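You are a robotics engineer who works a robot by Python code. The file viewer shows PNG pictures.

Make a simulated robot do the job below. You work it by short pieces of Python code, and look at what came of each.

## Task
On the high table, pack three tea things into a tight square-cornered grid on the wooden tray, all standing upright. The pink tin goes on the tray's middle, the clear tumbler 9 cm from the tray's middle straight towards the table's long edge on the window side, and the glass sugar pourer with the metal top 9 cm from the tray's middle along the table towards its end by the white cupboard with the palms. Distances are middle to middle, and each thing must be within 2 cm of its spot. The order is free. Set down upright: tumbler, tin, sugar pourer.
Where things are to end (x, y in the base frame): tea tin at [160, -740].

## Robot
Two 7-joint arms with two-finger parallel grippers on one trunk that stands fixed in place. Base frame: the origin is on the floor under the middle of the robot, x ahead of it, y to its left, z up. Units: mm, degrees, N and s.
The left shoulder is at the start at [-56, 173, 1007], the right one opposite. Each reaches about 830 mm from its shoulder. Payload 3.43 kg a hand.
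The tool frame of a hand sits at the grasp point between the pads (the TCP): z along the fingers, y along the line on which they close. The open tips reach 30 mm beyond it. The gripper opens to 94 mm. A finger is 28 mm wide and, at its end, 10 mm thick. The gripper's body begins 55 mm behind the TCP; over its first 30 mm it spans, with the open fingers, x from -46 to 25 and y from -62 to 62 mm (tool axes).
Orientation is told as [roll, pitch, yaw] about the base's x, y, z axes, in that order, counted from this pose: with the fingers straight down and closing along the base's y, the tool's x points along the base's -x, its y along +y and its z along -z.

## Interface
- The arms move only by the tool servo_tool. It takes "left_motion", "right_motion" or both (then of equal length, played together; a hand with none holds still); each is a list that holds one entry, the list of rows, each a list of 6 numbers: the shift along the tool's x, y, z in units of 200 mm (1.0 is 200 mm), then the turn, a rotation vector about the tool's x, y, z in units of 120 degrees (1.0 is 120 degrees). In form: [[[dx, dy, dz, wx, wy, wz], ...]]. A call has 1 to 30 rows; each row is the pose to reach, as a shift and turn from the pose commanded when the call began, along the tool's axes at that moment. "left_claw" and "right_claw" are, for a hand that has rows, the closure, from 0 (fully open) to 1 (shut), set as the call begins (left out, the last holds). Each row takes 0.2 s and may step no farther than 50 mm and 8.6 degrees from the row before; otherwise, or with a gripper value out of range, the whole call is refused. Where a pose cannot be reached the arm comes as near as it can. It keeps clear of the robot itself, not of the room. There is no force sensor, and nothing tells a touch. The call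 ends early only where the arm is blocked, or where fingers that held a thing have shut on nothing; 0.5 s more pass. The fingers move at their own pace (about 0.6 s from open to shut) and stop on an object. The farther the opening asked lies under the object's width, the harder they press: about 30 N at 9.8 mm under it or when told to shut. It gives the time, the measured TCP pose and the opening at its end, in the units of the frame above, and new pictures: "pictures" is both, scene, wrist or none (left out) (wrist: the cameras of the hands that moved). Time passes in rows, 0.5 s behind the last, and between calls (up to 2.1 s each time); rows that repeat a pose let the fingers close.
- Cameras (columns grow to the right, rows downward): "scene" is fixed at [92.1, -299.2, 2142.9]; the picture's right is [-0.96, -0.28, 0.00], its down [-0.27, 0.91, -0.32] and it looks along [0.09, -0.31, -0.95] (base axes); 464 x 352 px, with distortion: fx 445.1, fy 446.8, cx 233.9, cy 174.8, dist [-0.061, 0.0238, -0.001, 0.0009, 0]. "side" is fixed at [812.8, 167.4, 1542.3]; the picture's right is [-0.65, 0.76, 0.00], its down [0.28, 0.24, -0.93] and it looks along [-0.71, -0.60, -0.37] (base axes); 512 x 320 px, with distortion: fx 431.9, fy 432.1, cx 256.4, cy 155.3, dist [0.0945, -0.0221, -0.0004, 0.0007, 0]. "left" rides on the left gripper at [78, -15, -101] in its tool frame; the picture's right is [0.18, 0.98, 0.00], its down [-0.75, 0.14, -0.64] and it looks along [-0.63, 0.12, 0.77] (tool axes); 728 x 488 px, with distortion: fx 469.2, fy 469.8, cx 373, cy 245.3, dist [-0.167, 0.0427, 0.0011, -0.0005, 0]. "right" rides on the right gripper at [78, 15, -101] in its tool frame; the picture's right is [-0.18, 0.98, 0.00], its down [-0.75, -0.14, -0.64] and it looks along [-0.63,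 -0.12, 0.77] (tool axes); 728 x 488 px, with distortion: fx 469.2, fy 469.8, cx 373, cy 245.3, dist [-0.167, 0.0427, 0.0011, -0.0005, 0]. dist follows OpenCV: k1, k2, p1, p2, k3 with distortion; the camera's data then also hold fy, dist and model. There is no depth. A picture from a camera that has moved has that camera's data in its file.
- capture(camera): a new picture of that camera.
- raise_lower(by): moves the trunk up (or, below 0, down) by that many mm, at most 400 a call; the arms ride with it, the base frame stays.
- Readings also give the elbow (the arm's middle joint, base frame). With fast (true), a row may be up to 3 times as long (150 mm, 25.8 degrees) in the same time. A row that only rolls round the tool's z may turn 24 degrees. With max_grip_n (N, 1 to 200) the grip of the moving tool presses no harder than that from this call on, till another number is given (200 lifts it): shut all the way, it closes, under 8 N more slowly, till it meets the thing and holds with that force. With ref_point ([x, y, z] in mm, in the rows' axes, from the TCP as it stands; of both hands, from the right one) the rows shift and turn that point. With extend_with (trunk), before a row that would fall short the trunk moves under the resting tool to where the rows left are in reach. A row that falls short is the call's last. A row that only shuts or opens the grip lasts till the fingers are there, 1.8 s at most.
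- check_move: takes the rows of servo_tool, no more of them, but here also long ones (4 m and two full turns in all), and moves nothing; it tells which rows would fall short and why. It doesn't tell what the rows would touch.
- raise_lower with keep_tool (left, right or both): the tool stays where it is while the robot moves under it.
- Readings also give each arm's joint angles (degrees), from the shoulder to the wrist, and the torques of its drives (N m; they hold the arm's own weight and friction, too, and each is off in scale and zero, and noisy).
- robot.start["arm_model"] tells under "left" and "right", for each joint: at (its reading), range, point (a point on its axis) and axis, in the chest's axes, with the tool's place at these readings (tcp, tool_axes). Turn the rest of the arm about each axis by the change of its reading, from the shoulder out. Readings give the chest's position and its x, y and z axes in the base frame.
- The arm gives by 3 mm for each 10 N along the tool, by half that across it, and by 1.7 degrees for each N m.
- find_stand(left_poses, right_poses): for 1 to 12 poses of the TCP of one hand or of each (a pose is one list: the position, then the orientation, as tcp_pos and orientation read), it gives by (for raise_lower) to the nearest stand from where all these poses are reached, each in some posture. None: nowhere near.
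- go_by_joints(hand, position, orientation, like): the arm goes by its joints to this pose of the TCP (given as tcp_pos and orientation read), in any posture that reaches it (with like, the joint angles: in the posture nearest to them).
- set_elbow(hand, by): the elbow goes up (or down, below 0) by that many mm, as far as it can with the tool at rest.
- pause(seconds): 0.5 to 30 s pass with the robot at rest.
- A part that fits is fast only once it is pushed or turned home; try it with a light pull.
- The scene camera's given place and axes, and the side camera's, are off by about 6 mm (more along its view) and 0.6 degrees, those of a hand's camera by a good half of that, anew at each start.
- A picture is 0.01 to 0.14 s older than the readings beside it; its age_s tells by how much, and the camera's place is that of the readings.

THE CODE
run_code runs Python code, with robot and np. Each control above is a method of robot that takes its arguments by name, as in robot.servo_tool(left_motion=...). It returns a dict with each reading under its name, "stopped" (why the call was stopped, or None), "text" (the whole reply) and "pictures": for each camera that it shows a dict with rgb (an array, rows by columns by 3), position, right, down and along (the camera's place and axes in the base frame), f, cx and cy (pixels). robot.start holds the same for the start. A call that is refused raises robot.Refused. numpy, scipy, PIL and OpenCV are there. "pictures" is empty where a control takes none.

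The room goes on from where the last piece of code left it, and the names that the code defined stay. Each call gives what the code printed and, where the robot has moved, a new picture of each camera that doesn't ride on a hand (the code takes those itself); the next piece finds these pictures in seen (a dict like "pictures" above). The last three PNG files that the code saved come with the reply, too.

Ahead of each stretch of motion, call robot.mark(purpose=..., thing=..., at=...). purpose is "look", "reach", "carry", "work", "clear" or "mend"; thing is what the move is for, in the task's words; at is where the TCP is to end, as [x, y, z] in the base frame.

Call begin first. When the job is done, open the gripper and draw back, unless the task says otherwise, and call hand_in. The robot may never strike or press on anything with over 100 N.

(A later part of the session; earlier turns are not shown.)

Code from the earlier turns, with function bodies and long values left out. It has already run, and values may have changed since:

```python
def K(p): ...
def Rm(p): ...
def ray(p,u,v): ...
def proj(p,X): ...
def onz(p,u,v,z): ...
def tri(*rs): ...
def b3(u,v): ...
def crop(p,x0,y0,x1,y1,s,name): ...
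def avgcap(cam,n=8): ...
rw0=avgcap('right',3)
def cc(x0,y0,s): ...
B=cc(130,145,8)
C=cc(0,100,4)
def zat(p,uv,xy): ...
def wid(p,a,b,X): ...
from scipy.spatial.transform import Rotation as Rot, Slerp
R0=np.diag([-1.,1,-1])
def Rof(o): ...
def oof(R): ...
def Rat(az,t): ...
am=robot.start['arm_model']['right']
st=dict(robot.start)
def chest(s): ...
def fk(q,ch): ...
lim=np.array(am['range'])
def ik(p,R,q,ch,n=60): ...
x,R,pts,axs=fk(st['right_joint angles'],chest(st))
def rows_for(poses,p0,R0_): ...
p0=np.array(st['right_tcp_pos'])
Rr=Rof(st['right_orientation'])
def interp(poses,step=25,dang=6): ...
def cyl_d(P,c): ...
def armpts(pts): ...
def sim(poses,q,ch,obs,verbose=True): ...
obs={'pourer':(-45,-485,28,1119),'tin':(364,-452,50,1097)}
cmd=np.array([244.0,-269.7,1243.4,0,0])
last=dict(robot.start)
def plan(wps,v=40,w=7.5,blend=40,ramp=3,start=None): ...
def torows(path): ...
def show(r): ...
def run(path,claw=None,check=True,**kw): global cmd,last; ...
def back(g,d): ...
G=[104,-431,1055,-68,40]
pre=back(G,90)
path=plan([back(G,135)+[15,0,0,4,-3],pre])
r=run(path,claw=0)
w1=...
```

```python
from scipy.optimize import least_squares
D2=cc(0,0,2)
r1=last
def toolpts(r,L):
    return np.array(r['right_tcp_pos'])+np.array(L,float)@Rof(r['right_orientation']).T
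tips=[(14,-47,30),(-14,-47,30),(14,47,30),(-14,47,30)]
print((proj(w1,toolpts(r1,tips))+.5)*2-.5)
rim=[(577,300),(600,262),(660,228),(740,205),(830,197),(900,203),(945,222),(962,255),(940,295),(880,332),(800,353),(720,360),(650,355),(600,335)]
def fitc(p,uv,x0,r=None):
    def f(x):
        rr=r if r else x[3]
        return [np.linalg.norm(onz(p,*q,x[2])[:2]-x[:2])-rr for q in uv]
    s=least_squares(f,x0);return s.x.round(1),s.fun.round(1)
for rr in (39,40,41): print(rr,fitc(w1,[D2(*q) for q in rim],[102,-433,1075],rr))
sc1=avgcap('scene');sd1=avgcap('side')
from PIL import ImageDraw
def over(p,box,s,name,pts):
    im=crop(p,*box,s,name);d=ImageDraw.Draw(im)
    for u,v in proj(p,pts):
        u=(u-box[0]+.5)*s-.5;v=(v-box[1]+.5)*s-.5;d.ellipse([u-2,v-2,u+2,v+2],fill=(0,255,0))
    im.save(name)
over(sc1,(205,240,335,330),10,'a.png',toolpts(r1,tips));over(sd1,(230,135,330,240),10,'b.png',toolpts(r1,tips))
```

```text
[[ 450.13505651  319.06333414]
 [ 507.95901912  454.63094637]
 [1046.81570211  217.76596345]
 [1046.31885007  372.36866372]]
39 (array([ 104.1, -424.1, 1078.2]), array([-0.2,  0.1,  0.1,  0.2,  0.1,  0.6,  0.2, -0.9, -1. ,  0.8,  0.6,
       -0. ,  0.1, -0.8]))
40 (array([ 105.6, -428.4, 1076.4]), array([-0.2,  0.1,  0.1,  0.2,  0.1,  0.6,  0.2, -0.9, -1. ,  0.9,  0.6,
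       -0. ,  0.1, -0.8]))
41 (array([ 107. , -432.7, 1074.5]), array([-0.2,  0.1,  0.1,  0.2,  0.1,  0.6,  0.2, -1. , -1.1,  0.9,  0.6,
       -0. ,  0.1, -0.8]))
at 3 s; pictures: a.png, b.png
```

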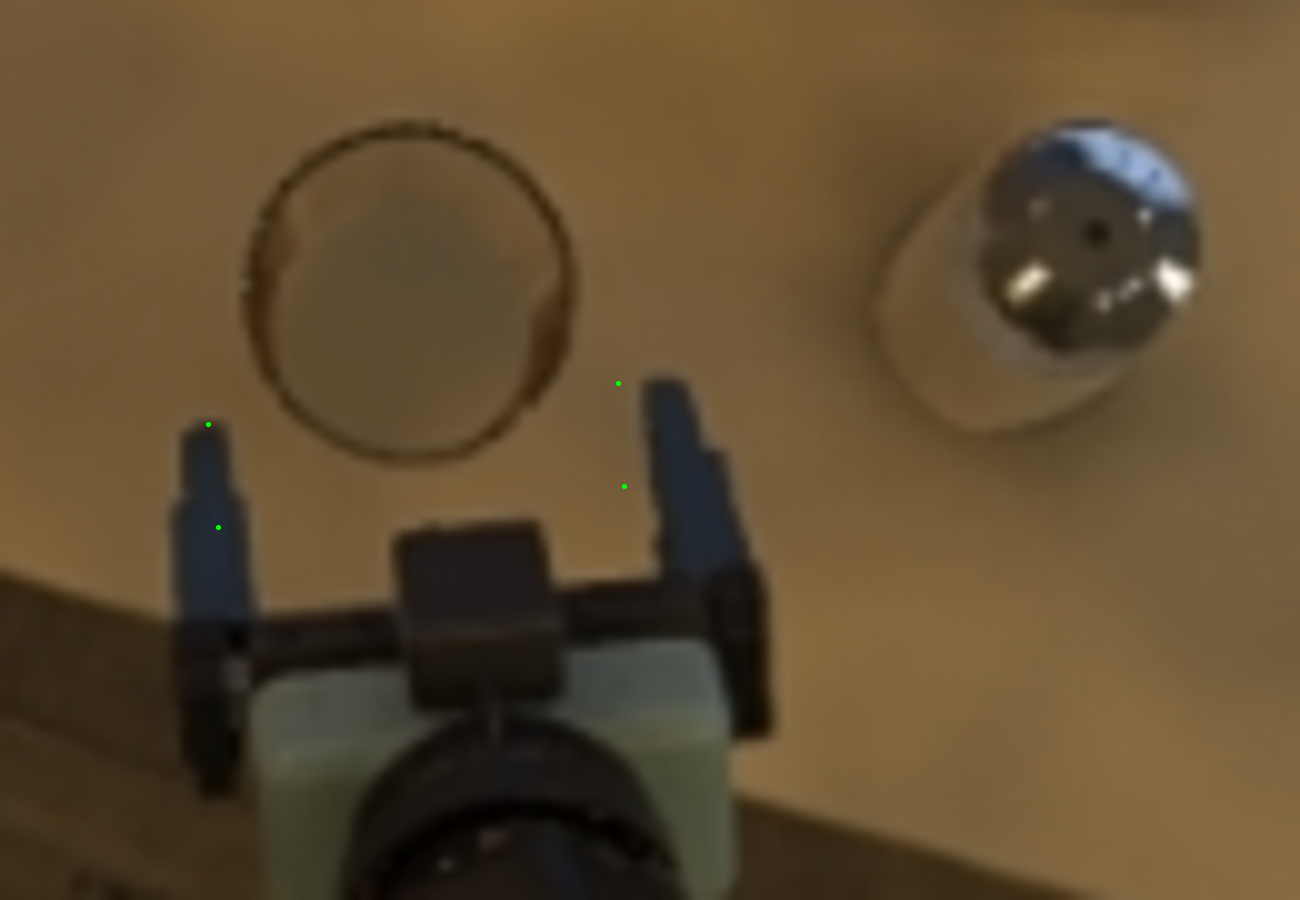

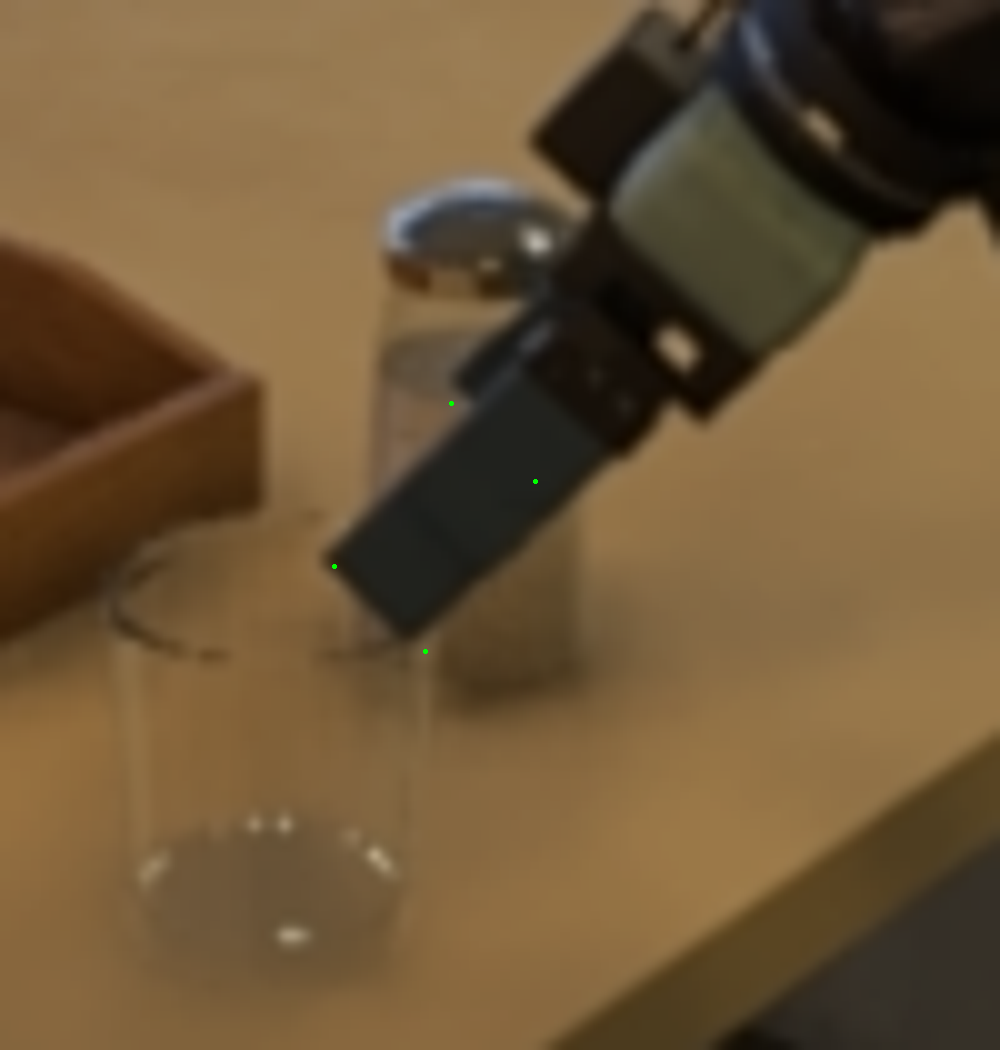

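```python
def cropg(p,box,s,name,g=0.65):
    q=dict(p);q['rgb']=(255*(p['rgb']/255.)**g).astype(np.uint8);crop(q,*box,s,name)
cropg(w1,(440,100,650,260),6,'a.png');cropg(sd1,(40,135,270,265),6,'b.png');cropg(sc1,(150,78,360,242),6,'c.png')
```

```text
at 3 s; pictures: a.png, b.png, c.png
```

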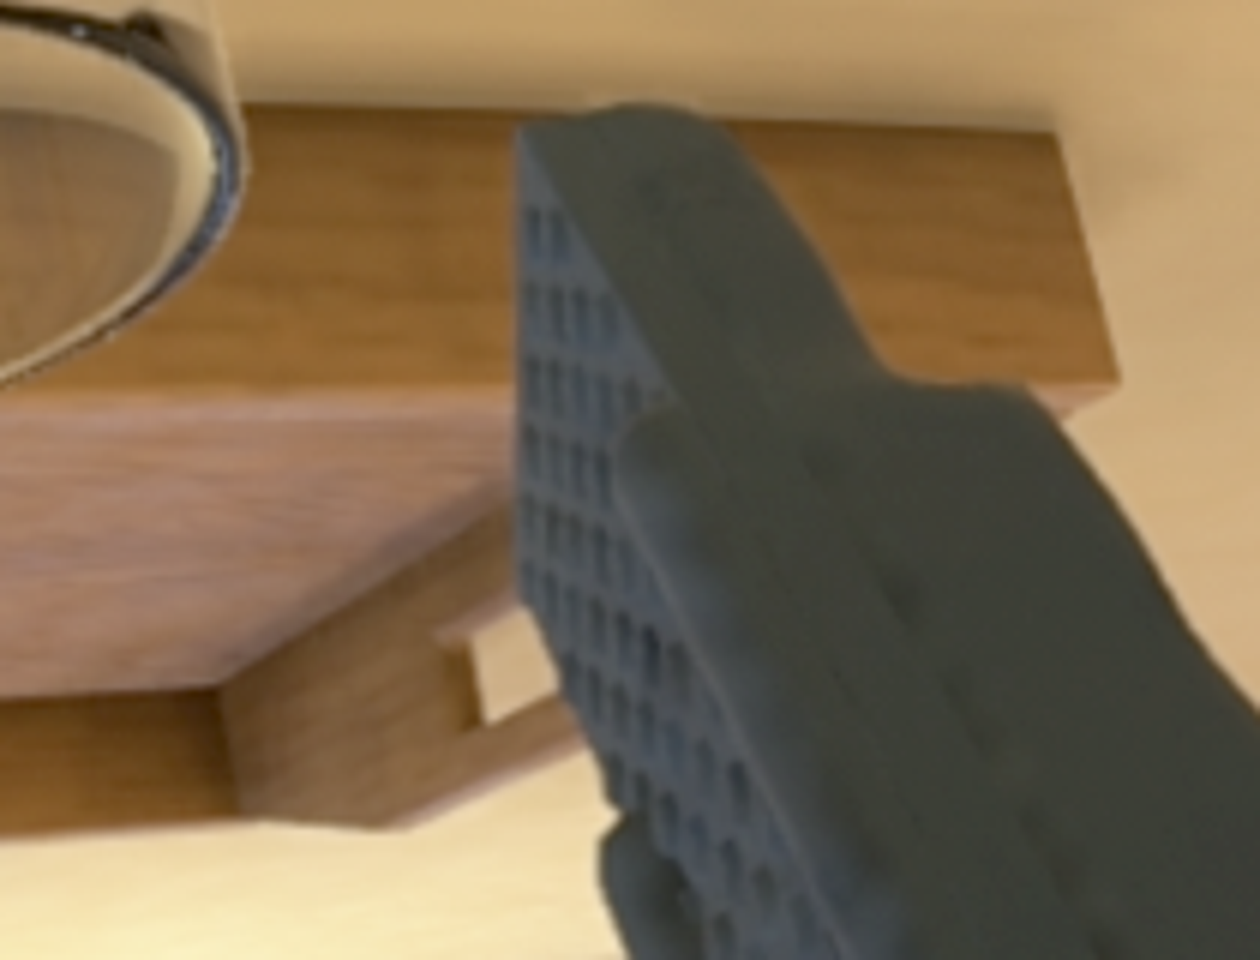

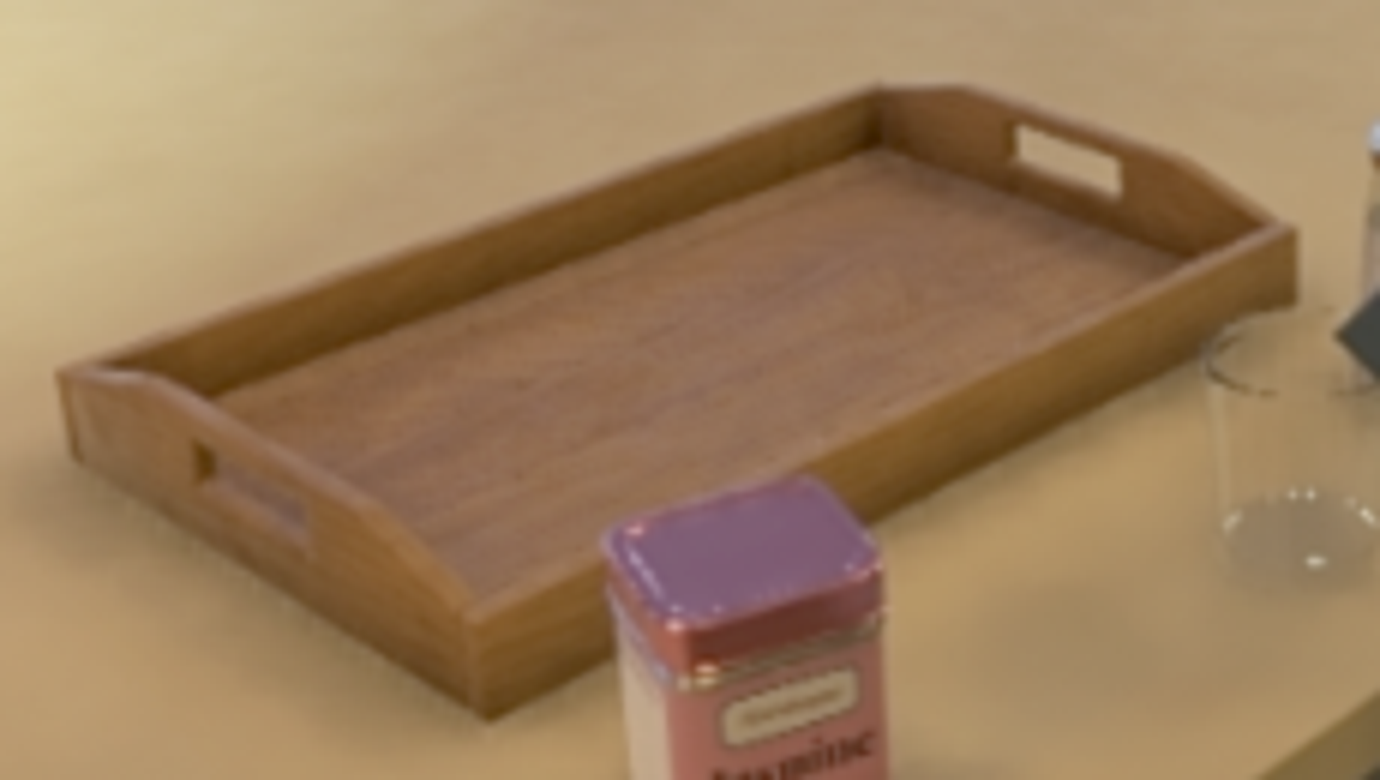

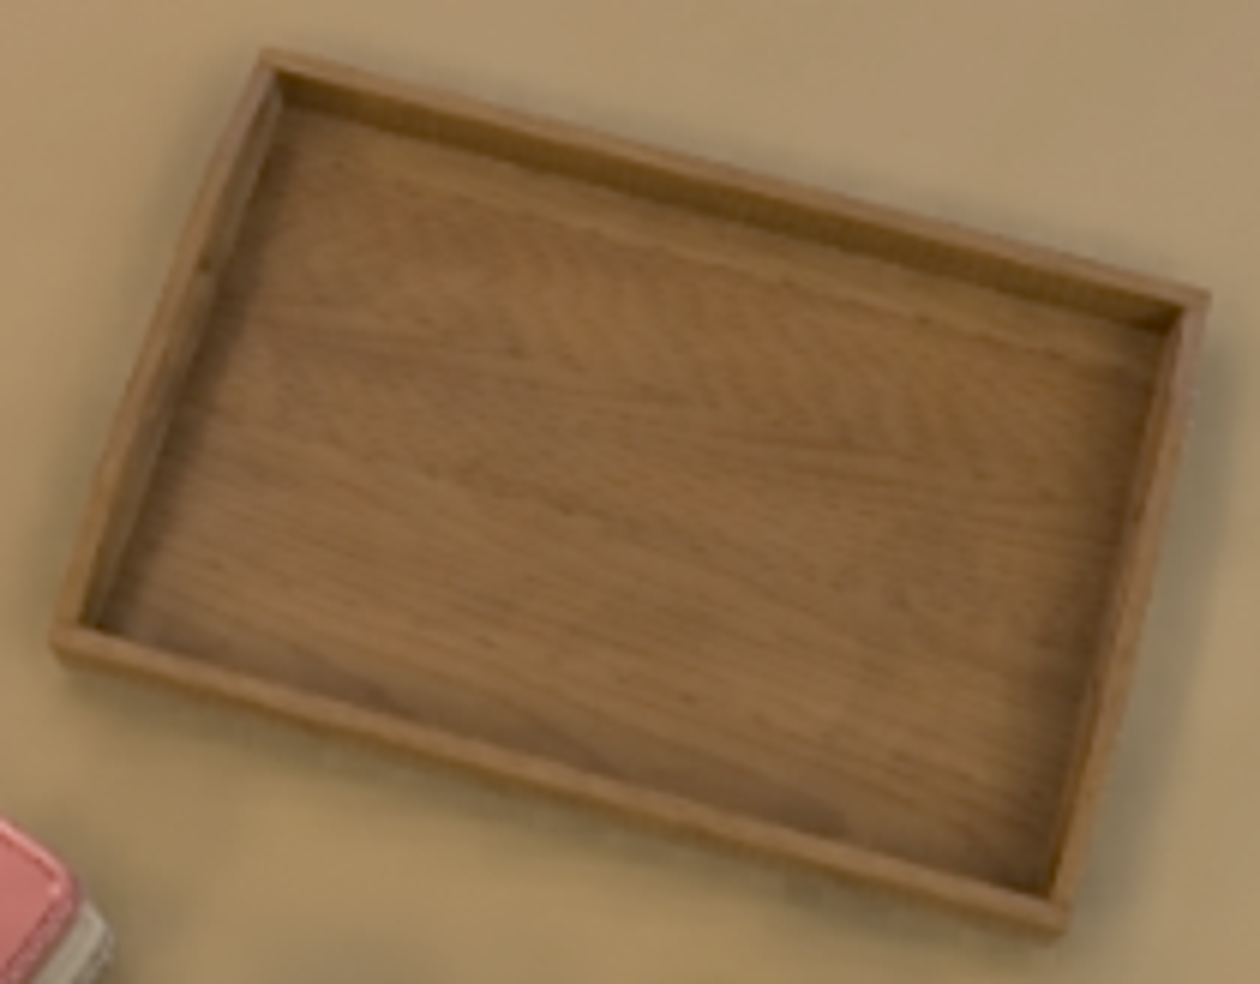

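```python
def adj(p,d):
    q=dict(p);R=Rm(p);q['position']=np.array(p['position'])+R@d[:3]
    R2=R@Rot.from_rotvec(np.radians(d[3:6])).as_matrix();q['right'],q['down'],q['along']=R2.T;return q
Aw=cc(440,100,6);Bs=cc(40,135,6);Cs=cc(150,78,6);As=cc(205,240,10);Bf=cc(230,135,10)
def model(x):
    cs,cd,c0,c1=adj(sc1,x[0:6]),adj(sd1,x[6:12]),adj(rw0,x[12:18]),adj(w1,x[12:18])
    cx,cy,yw,L,W,th,z0,zt,zf,gx,gy,gz,gr,tz=x[18:]
    def T(a,b,z):
        return np.array([cx+a*np.cos(yw)-b*np.sin(yw),cy+a*np.sin(yw)+b*np.cos(yw),z])
    res=[]
    def pt(c,X,uv,s=.5): res.extend((proj(c,X)[0]-uv)/s)
    def ln(c,X1,X2,uv,s=.4):
        o,d=ray(c,*uv);n=np.cross(X1-o,X2-o);res.append(n@d/np.linalg.norm(n)*c['f']/s)
    pt(cs,T(L,-W,zt),Cs(263,46));pt(cs,T(-L,-W,zt),Cs(1213,292));pt(cs,T(-L,W,zt),Cs(1068,925));pt(cs,T(L,W,zt),Cs(50,640))
    pt(cs,T(-L+th,-W+th,zf),Cs(1163,335));pt(cs,T(-L+th,W-th,zt),Cs(1052,900));pt(cs,T(L-th,W-th,zt),Cs(78,622));pt(cs,T(L-th,-W+th,zt),Cs(277,69));pt(cs,T(-L+th,-W+th,zt),Cs(1187,307))
    pt(cd,T(L,-W,zt),Bs(56,371));pt(cd,T(L,-W,z0),Bs(73,459));pt(cd,T(L,W,z0),Bs(487,723));pt(cd,T(L,W,zt),Bs(481,618));pt(cd,T(-L,W,zt),Bs(1298,228));pt(cd,T(-L,W,z0),Bs(1297,303));pt(cd,T(-L,-W,zt),Bs(878,79));pt(cd,T(-L+th,-W+th,zf),Bs(880,146))
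    for uv in [(300,365),(500,291),(700,216)]: ln(cd,T(-L,-W+th,zf),T(L,-W+th,zf),Bs(*uv))
    pt(c0,T(L,W,z0),C(418,520),1);pt(c0,T(L,W,zt),C(343,630),1)
    pt(c1,T(L,W,z0),Aw(1056,132),.7);pt(c1,T(L,W,zt),Aw(1121,380),.7);pt(c1,T(L-th,-W+th,zf),Aw(220,686),.7);pt(c1,T(L-th,-W+th,zt),Aw(241,814),.7)
    for uv in [(260,243),(570,233)]: ln(c1,T(-L,W,z0),T(L,W,z0),D2(*uv),1)
    tp=toolpts(r1,[(14,-47,tz),(-14,-47,tz),(14,47,tz),(-14,47,tz),(14,52,tz),(-14,52,tz)])
    for X,uv in zip(tp,[(440,345),(496,470),(1052,243),(1053,398)]): pt(c1,X,D2(*uv),3)
    pt(cs,tp[1],As(641,380),.5);pt(cs,tp[3],As(227,421),.5);pt(cd,tp[4],Bf(410,640),1);pt(cd,tp[5],Bf(325,558),1);pt(cd,tp[1],Bf(452,380),1)
    for q in rim: res.append((np.linalg.norm(onz(c1,*D2(*q),gz)[:2]-[gx,gy])-gr)/1)
    pt(cs,[gx,gy,gz],As(409,293));pt(cd,[gx,gy,gz],B(1017,390))
    res.extend(x[:18]/np.array([4,4,7,.4,.4,.4]*2+[2.5,2.5,4,.25,.25,.25]));res.append((tz-30)/1.5)
    return np.array(res)
s=least_squares(model,np.r_[np.zeros(18),160,-740,0,228,153,10,983,1026,993,106,-430,1075,40,30])
xb=s.x;print(xb[:18].round(2).reshape(3,6));print(dict(zip('cx,cy,yw,L,W,th,z0,zt,zf,gx,gy,gz,gr,tz'.split(','),xb[18:].round(2))));print(s.fun.round(1))
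```

```text
[[-1.89 -0.38  3.41 -0.17 -0.19 -0.18]
 [ 0.95  0.75 -4.25 -0.2  -0.01 -0.26]
 [ 0.86 -3.17  2.    0.04 -0.15 -0.1 ]]
{'cx': np.float64(161.24), 'cy': np.float64(-734.33), 'yw': np.float64(0.01), 'L': np.float64(229.1), 'W': np.float64(153.35), 'th': np.float64(10.38), 'z0': np.float64(980.56), 'zt': np.float64(1023.25), 'zf': np.float64(989.28), 'gx': np.float64(106.48), 'gy': np.float64(-429.2), 'gz': np.float64(1072.92), 'gr': np.float64(39.87), 'tz': np.float64(28.73)}
[-0.  -0.1 -0.5 -0.   0.4  0.9 -0.5 -0.1  1.6  0.4 -0.4 -0.8  0.1  0.8
 -0.   0.3 -0.7 -0.4  0.1 -0.3  0.  -0.3  0.9 -0.3 -1.2  1.3 -0.4 -0.5
 -0.2  0.7  0.1  0.6  0.1  0.3  0.3 -0.2 -0.4 -0.3 -0.  -0.1 -0.1 -0.
 -0.3 -0.1  0.3 -0.1 -0.3  0.1  0.6 -0.4 -0.1  0.2 -0.6  0.9  1.2 -0.1
 -0.6 -0.5 -0.4 -0.2 -0.1  0.2 -0.4  0.6 -0.2  0.1 -0.6 -0.2  0.2 -0.2
  0.1 -0.   0.1  0.1  0.6  0.3 -0.9 -1.1  0.7  0.6  0.1  0.3 -0.6 -0.1
 -0.4  0.3 -0.5 -0.5 -0.1  0.5 -0.4 -0.5 -0.5  0.2  0.2 -0.6 -0.5 -0.
 -0.6  0.3 -1.3  0.5  0.1 -0.6 -0.4 -0.8]
at 3 s; pictures: none, as the robot has not moved
```

```python
G=np.array([106.3,-429.8,1051,-68,40])
robot.mark(purpose='reach',thing='clear tumbler',at=G[:3].tolist())
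r=run(plan([G],v=24))
if r and not r['stopped'] and np.linalg.norm(np.array(r['right_tcp_pos'])-G[:3])<3:
    r=run([G],claw=1,max_grip_n=15,check=False); rg=r
w2=avgcap('right',3); crop(w2,0,0,728,488,2,'a.png'); crop(avgcap('side',4),220,135,330,245,8,'b.png')
```

```text
t 5.2 stopped None | tcp [107.5, -429.0, 1050.1] [0.0, -39.8, -68.1] w 93.8 
 q [53.5, -45.8, 8.7, 142.7, -30.8, 27.8, 42.6] elbow [-130.1, -100.1, 1313.1] 
 tq [0.55, -1.13, 0.78, -7.15, -0.22, -0.61, 0.07] chest [-84.5, -0.2, 1010.9] cmd [ 106.3 -429.8 1051.   -68.    40. ]
t 5.9 stopped None | tcp [107.5, -429.0, 1050.3] [-0.1, -39.8, -68.0] w 83.3 
 q [53.6, -45.8, 8.8, 142.7, -30.9, 27.8, 42.7] elbow [-130.1, -100.1, 1313.1] 
 tq [-0.17, -1.72, 0.26, -6.82, -0.11, -0.44, -0.02] chest [-84.5, -0.2, 1010.9] cmd [ 106.3 -429.8 1051.   -68.    40. ]
at 6 s; pictures: scene, side, a.png, b.png
```

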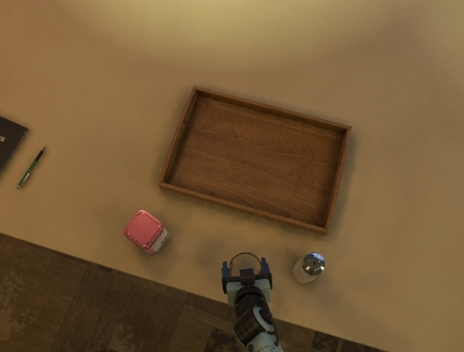

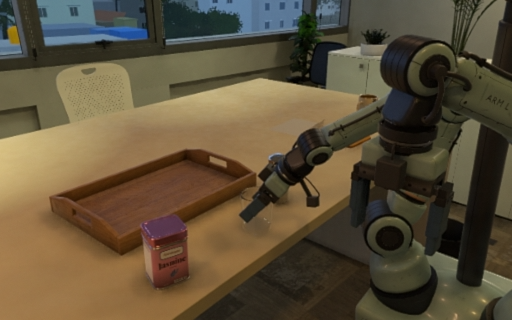

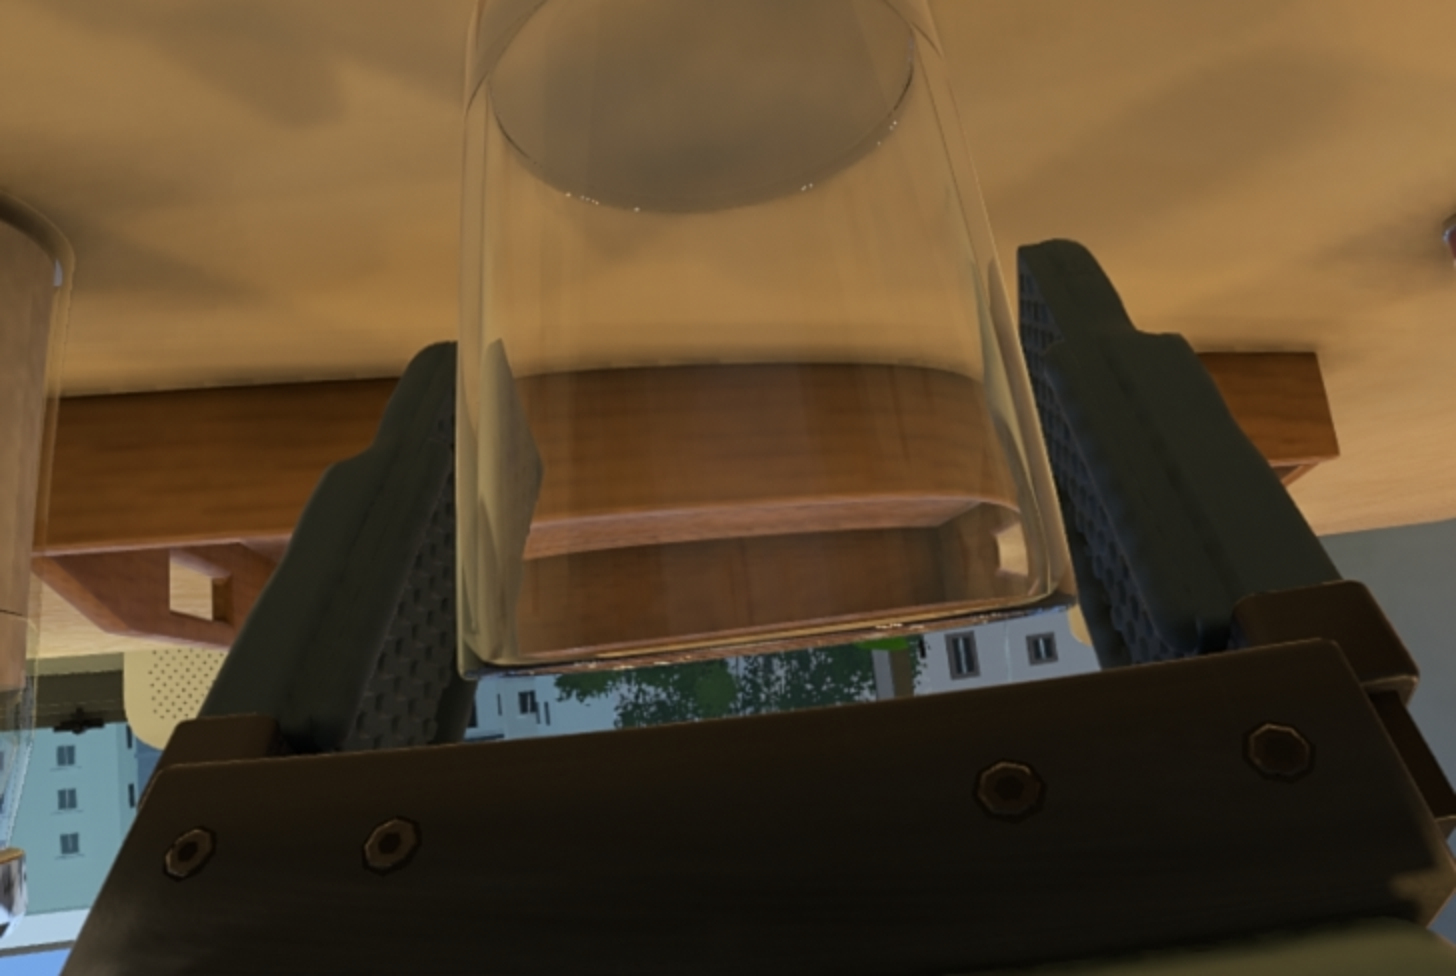

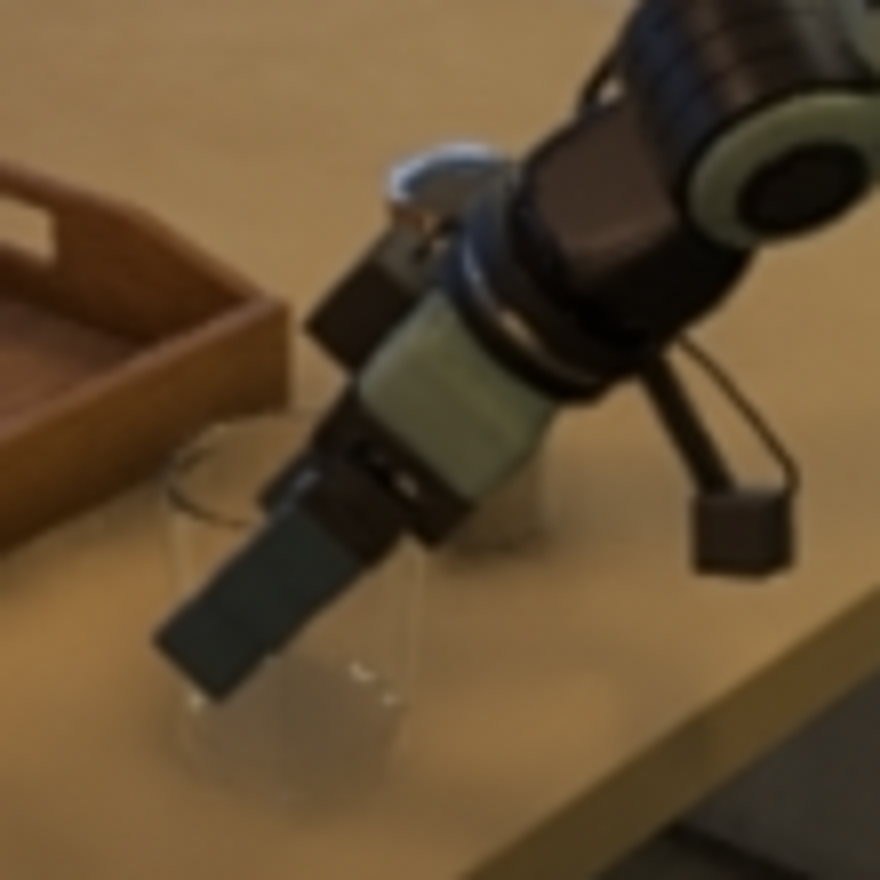

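```python
c=robot.capture(camera='right');print(c['text'])
cropg(c['pictures']['right'],(150,100,650,400),3,'a.png')
```

```text
taken
at 6 s; pictures: a.png
```

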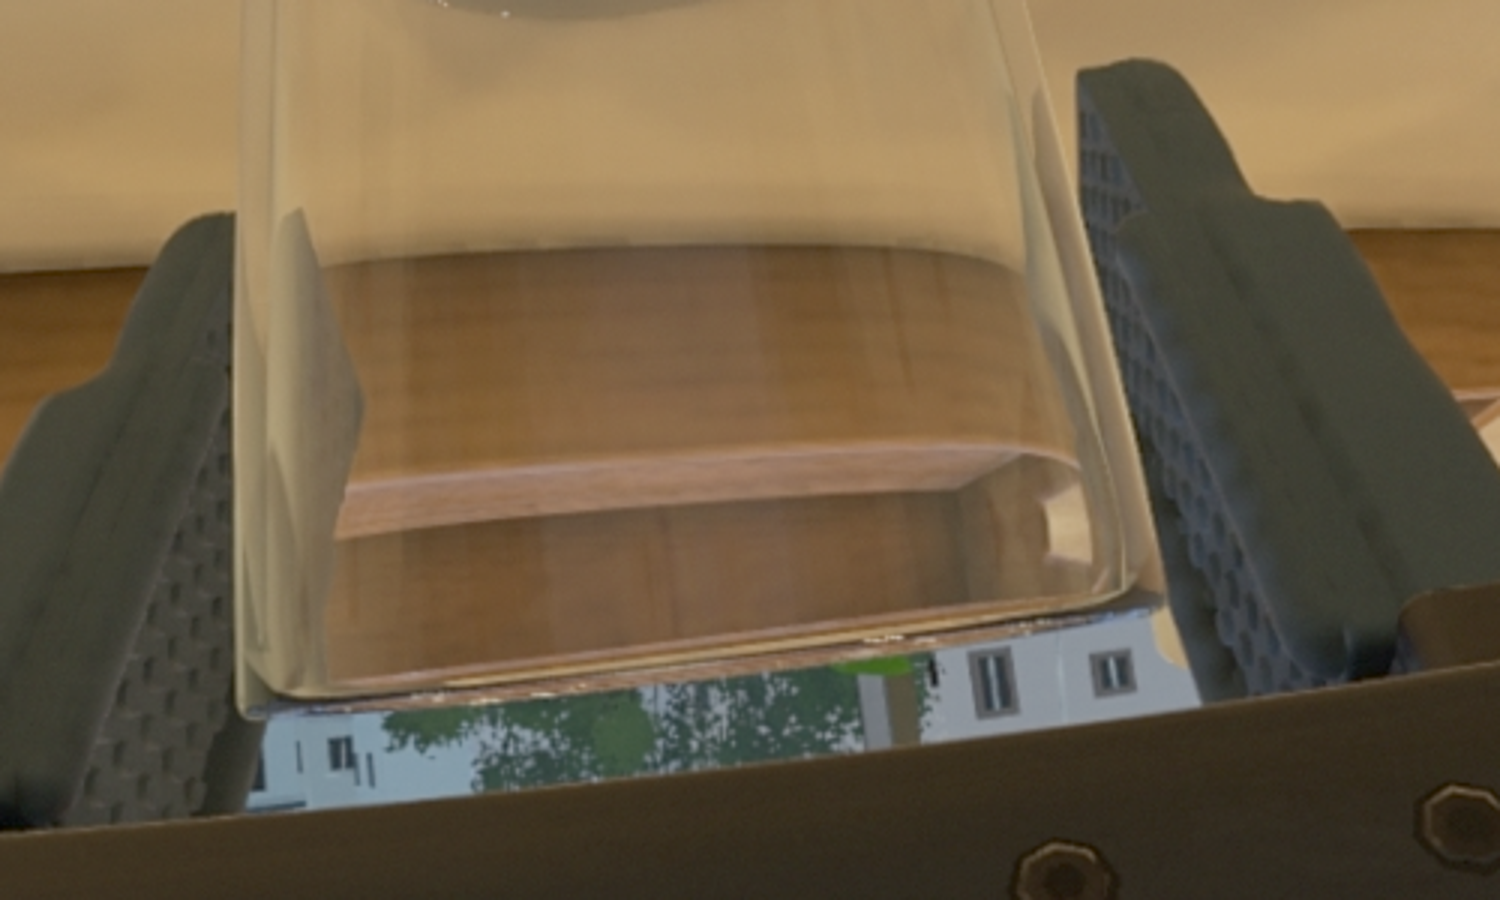

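```python
ch=chest(last)
PL=np.array([160,-828,1051+8.7,-70,40])
wps=[G+[0,0,80,0,0],[150,-740,1131,-70,40],PL+[0,0,45,0,0],PL+[0,0,16,0,0]]
path=plan(wps,v=32,blend=45);print(len(path));print(path.round())
print(robot.check_move(right_motion=torows(path))['text'])
q=sim([(p[:3],Rat(p[3],p[4])) for p in [G]+[np.array(w) for w in wps]],last['right_joint angles'],ch,obs)
for dq in (-60,-30,30,60,90):
    q2,ep,_=ik(PL[:3],Rat(-70,40),q+[0,0,dq,0,-dq,0,0],ch);pts=fk(q2,ch)[2];print(q2.round(),pts[3].round(),round(cyl_d(armpts(pts),obs['pourer'])))
```

```text
18
[[ 106. -430. 1060.  -68.   40.]
 [ 106. -430. 1078.  -68.   40.]
 [ 107. -432. 1106.  -68.   40.]
 [ 109. -452. 1128.  -68.   40.]
 [ 114. -484. 1131.  -68.   40.]
 [ 118. -515. 1131.  -69.   40.]
 [ 123. -547. 1131.  -69.   40.]
 [ 127. -578. 1131.  -69.   40.]
 [ 132. -610. 1131.  -69.   40.]
 [ 136. -642. 1131.  -69.   40.]
 [ 141. -673. 1131.  -70.   40.]
 [ 145. -705. 1131.  -70.   40.]
 [ 149. -736. 1128.  -70.   40.]
 [ 153. -767. 1122.  -70.   40.]
 [ 157. -798. 1113.  -70.   40.]
 [ 159. -822. 1101.  -70.   40.]
 [ 160. -828. 1085.  -70.   40.]
 [ 160. -828. 1076.  -70.   40.]]
every row is in reach
   [ 106. -430. 1131.] [ 47. -49.   7. 129. -27.  45.  36.] 0.0 elbow [-160. -102. 1305.] {'pourer': 162, 'tin': 269}
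   [ 150. -740. 1131.] [ 37.   5. -36.  70.   8.  44.  -5.] 0.0 elbow [  16. -330. 1282.] {'pourer': 159, 'tin': 261}
   [ 160. -828. 1105.] [ 58.  29. -35.  35.  31.  59. -12.] 0.3 elbow [  51. -420. 1189.] {'pourer': 110, 'tin': 273}
   [ 160. -828. 1076.] [ 55.  28. -35.  44.  30.  52. -14.] 0.0 elbow [  56. -413. 1196.] {'pourer': 116, 'tin': 269}
[ 40.  43. -90.  48.  81.  65. -28.] [ 114. -413. 1147.] 146
[ 44.  33. -63.  48.  54.  54. -24.] [  87. -408. 1181.] 136
[68. 25. -7. 48. 10. 46. -6.] [  33. -416. 1203.] 110
[ 82.  26.  19.  48. -11.  46.   2.] [   9. -424. 1203.] 96
[ 95.  30.  49.  48. -34.  49.  12.] [ -18. -436. 1193.] 76
at 6 s; pictures: scene, side
```

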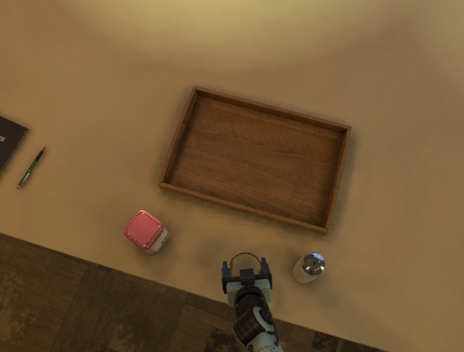

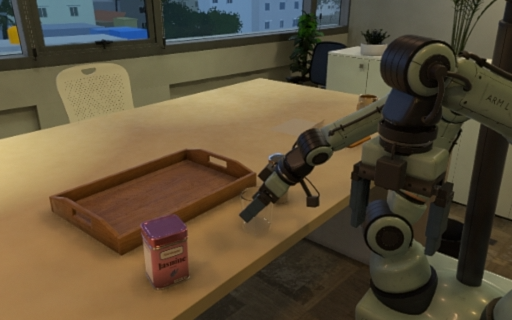

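```python
robot.mark(purpose='carry',thing='clear tumbler',at=PL[:3].tolist())
r=run(path,check=False)
w3=avgcap('right',3); crop(w3,0,0,728,488,2,'a.png'); sd3=avgcap('side',4);sc3=avgcap('scene',4)
cropg(sd3,(60,90,330,245),5,'b.png');cropg(sc3,(150,78,360,242),6,'c.png')
```

```text
t 8.0 stopped stopped in row 7 (right hand): the held thing left the tool; the commanded pose is now the measured one | tcp [121.9, -534.0, 1130.8] [0.2, -40.0, -68.6] w 60.0 
 q [45.4, -32.3, -4.1, 115.8, -28.0, 38.9, 29.3] elbow [-112.7, -182.0, 1327.6] 
 tq [0.04, -4.5, 1.33, -7.5, -0.08, -0.59, -0.01] chest [-84.5, -0.3, 1010.9] cmd [ 160.  -828.  1075.7  -70.    40. ]
time: 8.0
left_tcp_pos: [297.2, -24.6, 1243.2]
left_orientation: [0.0, -0.1, 0.0]
left_gripper_width: 94.0
left_joint angles: [-62.7, 28.5, -24.5, 46.1, -9.9, 114.0, 35.2]
left_joint torques: [-3.63, -9.93, 0.95, -4.89, -0.02, 0.0, 0.04]
left_elbow: [81.2, 118.6, 1293.1]
right_tcp_pos: [121.9, -534.0, 1130.8]
right_orientation: [0.2, -40.0, -68.6]
right_gripper_width: 60.0
right_joint angles: [45.4, -32.3, -4.1, 115.8, -28.0, 38.9, 29.3]
right_joint torques: [0.04, -4.5, 1.33, -7.5, -0.08, -0.59, -0.01]
right_elbow: [-112.7, -182.0, 1327.6]
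right joints allow a turn about the tool's z of: [210.0, -230.0]
trunk travel left (down, up): [-283.0, 52.0]
chest position: [-84.5, -0.3, 1010.9]
chest axes: [[0.9901, 0.0, -0.1403], [0.0, 1.0, 0.0], [0.1403, 0.0, 0.9901]]
stopped in row 7 (right hand): the held thing left the tool; the commanded pose is now the measured one
at 10 s; pictures: scene, side, a.png, b.png, c.png
```

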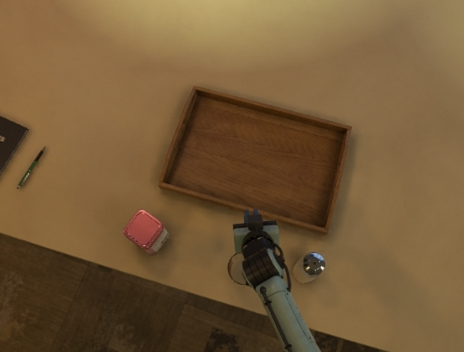

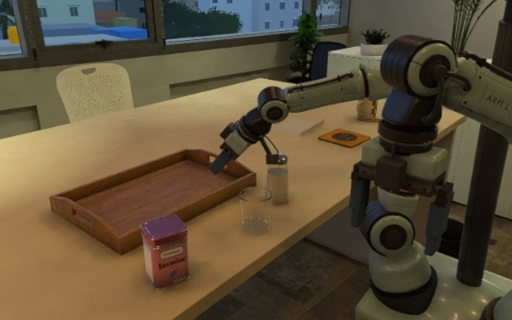

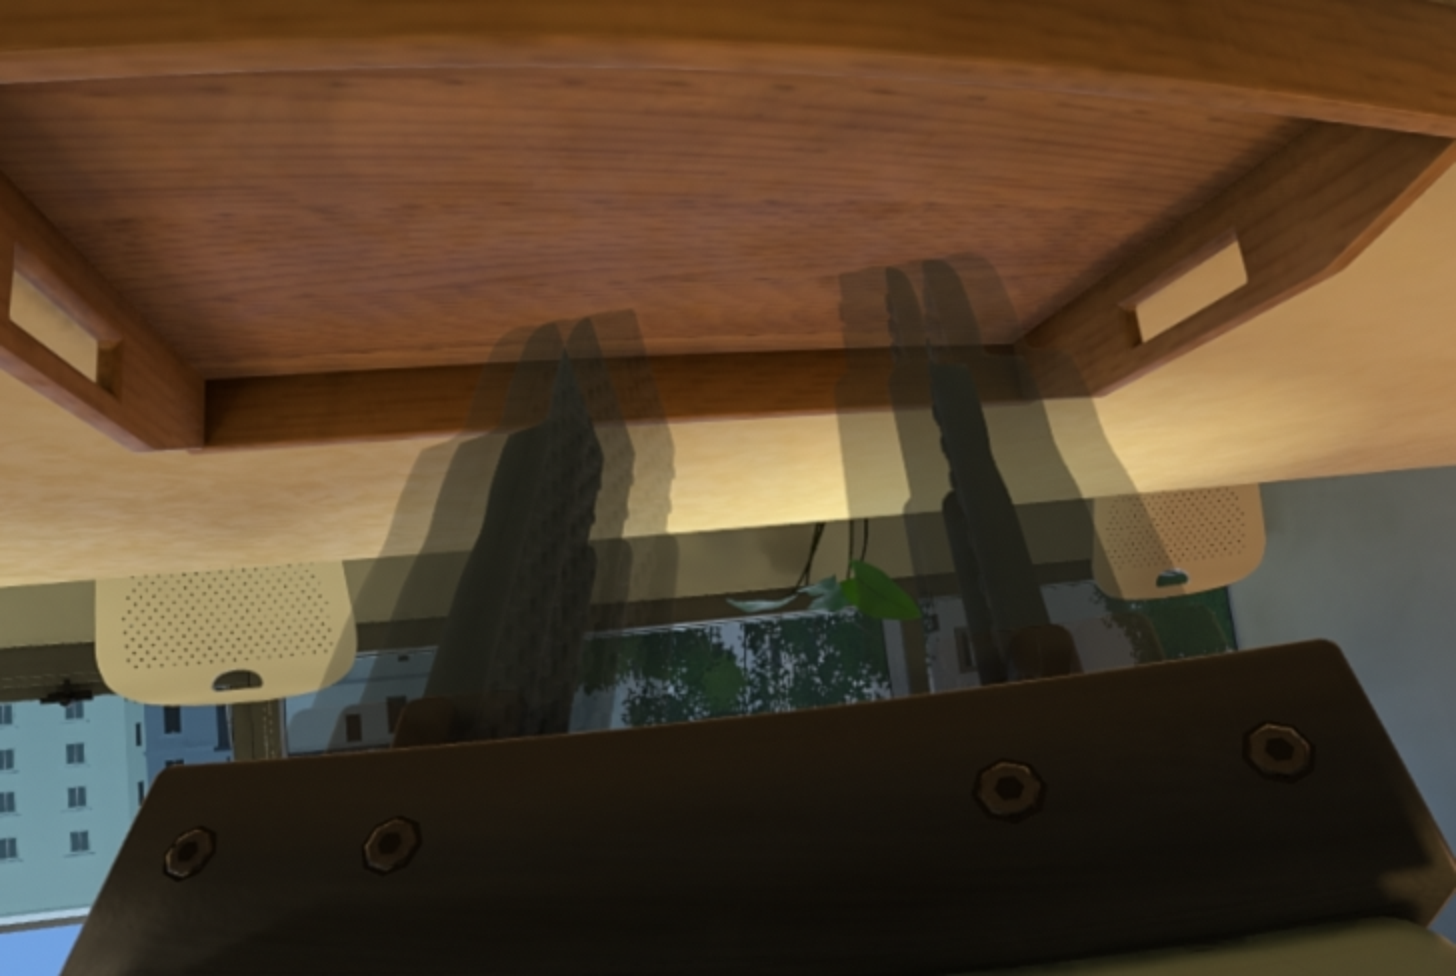

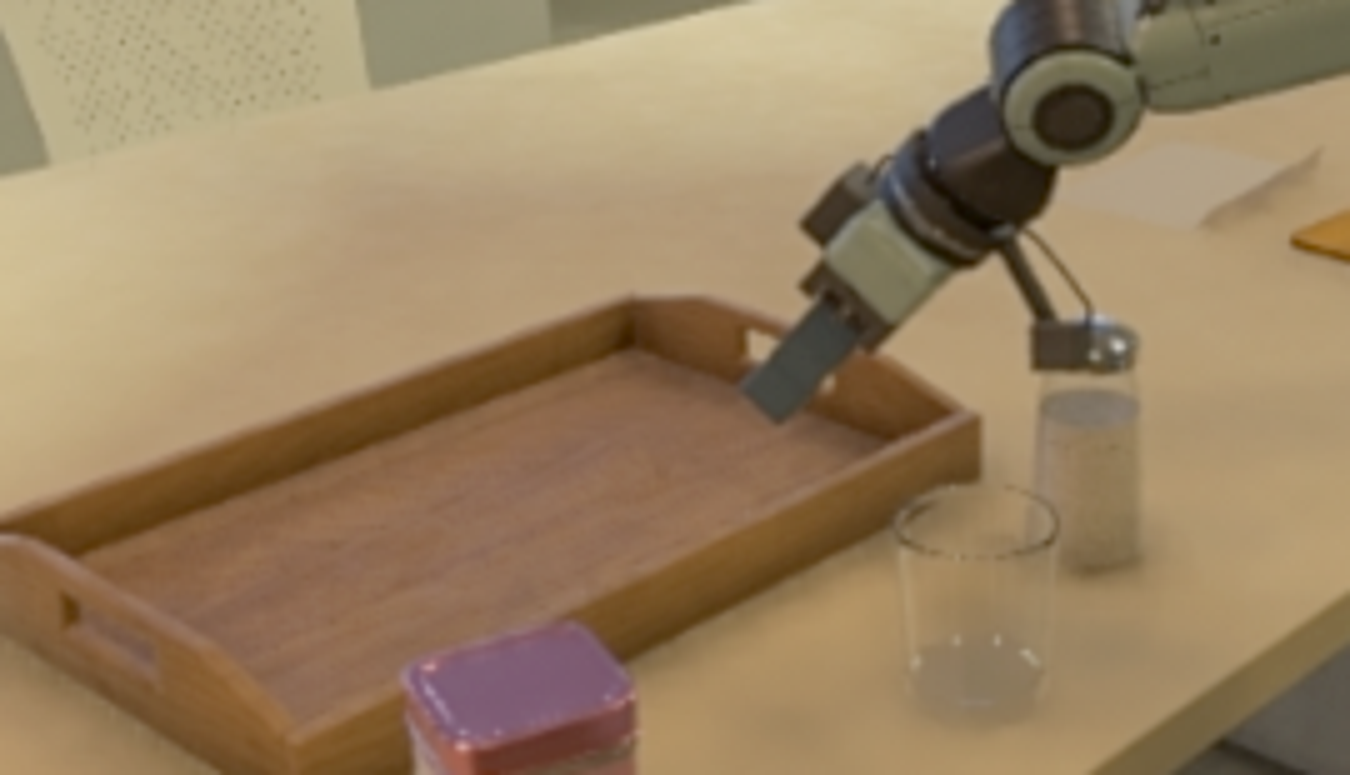

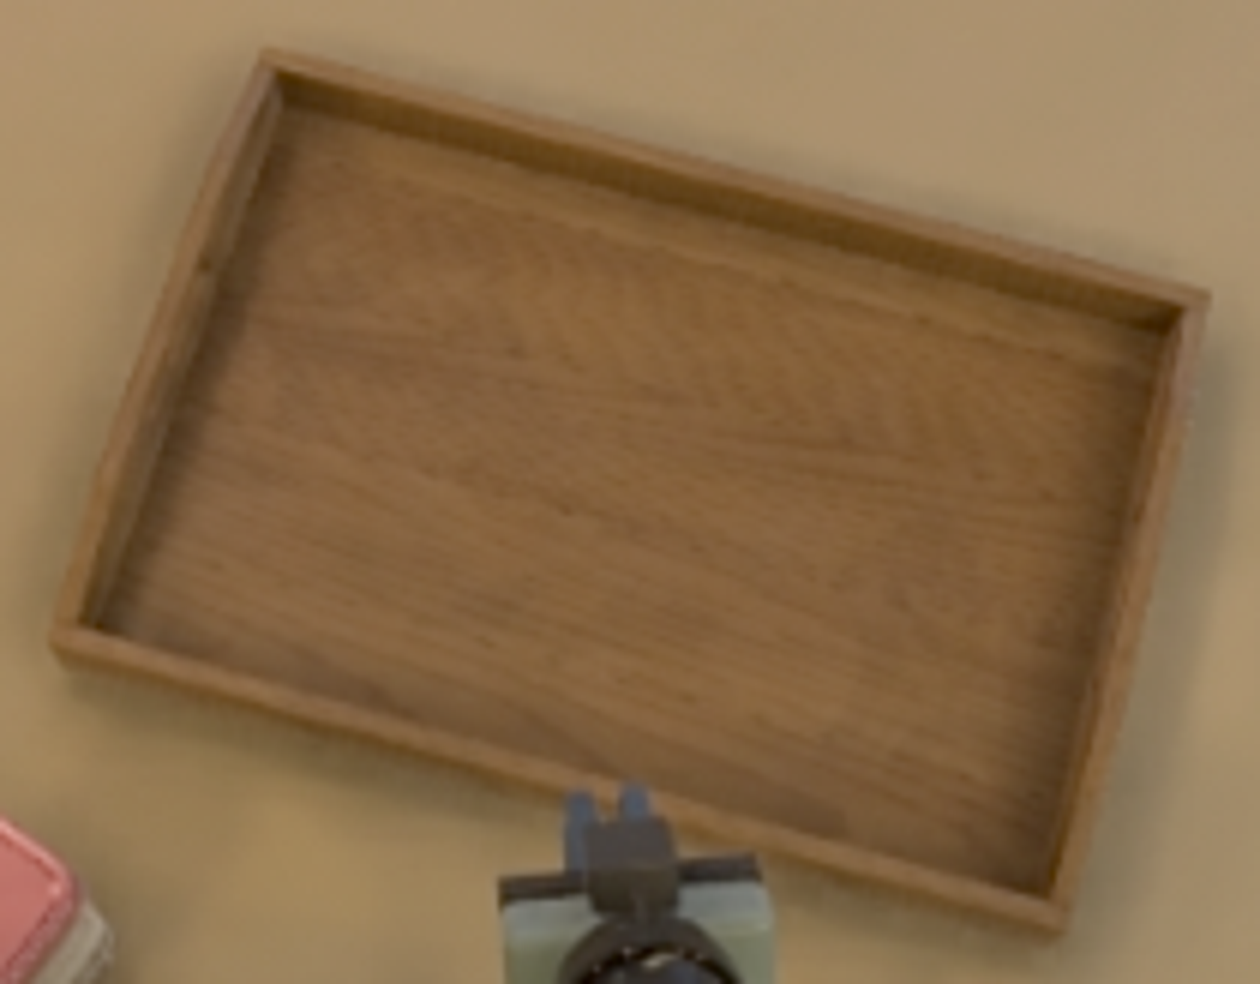

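```python
cmd=np.array([121.9,-534.0,1130.8,-68.6,40.0])
CW=lambda p:adj(p,xb[12:18]);CS=lambda p:adj(p,xb[0:6]);CD=lambda p:adj(p,xb[6:12])
c2=CW(w2);Rg=Rof(rg['right_orientation']);tg=np.array(rg['right_tcp_pos'])
for uv in [(459,672),(1076,597),(457,560),(1050,500),(457,400),(1015,350),(463,130),(945,70)]:
    o,d=ray(c2,*D2(*uv));n=np.array([-d[1],d[0]]);n/=np.linalg.norm(n)
    print(uv,round(float(n@(np.array([106.5,-429.2])-o[:2])),1),round(float(n@(tg[:2]-o[:2])),1),zat(c2,D2(*uv),tg[:2]))
print((proj(c2,toolpts(rg,[(14,41.65,28.7),(14,-41.65,28.7),(-14,41.65,-17),(-14,-41.65,-17)]))+.5)*2-.5)
sc3=avgcap('scene');sd3=avgcap('side')
def circ(x,y,z,r,n=24): a=np.linspace(0,2*np.pi,n,endpoint=False);return np.c_[x+r*np.cos(a),y+r*np.sin(a),np.full(n,z)]
over(CS(sc3),(205,240,335,330),10,'a.png',circ(106.5,-429.2,1073,40));over(CD(sd3),(220,160,310,250),10,'b.png',circ(106.5,-429.2,1073,40))
print(rg['text'])
```

```text
(459, 672) 40.0 41.0 [  66.6 -426.6 1072.1]
(1076, 597) -38.3 -37.4 [ 138.6 -408.3 1071.7]
(457, 560) 39.3 40.3 [  67.2 -426.8 1058.7]
(1050, 500) -37.1 -36.2 [ 137.8 -409.3 1059.5]
(457, 400) 38.3 39.3 [  68.2 -427.2 1038.3]
(1015, 350) -36.1 -35.2 [ 137.2 -410.1 1039.8]
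(463, 130) 36.4 37.4 [  70.1 -427.9  998.8]
(945, 70) -34.3 -33.4 [ 135.9 -411.5  997.3]
[[1024.39462608  241.16738065]
 [ 483.77154822  329.64996657]
 [1104.35465704  599.5653229 ]
 [ 483.64788666  674.84138944]]
time: 5.9
left_tcp_pos: [297.2, -24.6, 1243.1]
left_orientation: [0.1, -0.1, 0.0]
left_gripper_width: 94.0
left_joint angles: [-62.7, 28.5, -24.5, 46.1, -9.9, 114.0, 35.2]
left_joint torques: [-3.64, -10.38, 0.97, -4.84, -0.01, -0.01, 0.04]
left_elbow: [81.2, 118.6, 1293.1]
right_tcp_pos: [107.5, -429.0, 1050.3]
right_orientation: [-0.1, -39.8, -68.0]
right_gripper_width: 83.3
right_joint angles: [53.6, -45.8, 8.8, 142.7, -30.9, 27.8, 42.7]
right_joint torques: [-0.17, -1.72, 0.26, -6.82, -0.11, -0.44, -0.02]
right_elbow: [-130.1, -100.1, 1313.1]
right joints allow a turn about the tool's z of: [30.0, -250.0]
trunk travel left (down, up): [-283.0, 52.0]
chest position: [-84.5, -0.2, 1010.9]
chest axes: [[0.9901, 0.0, -0.1402], [0.0, 1.0, 0.0], [0.1402, 0.0, 0.9901]]
at 10 s; pictures: a.png, b.png
```

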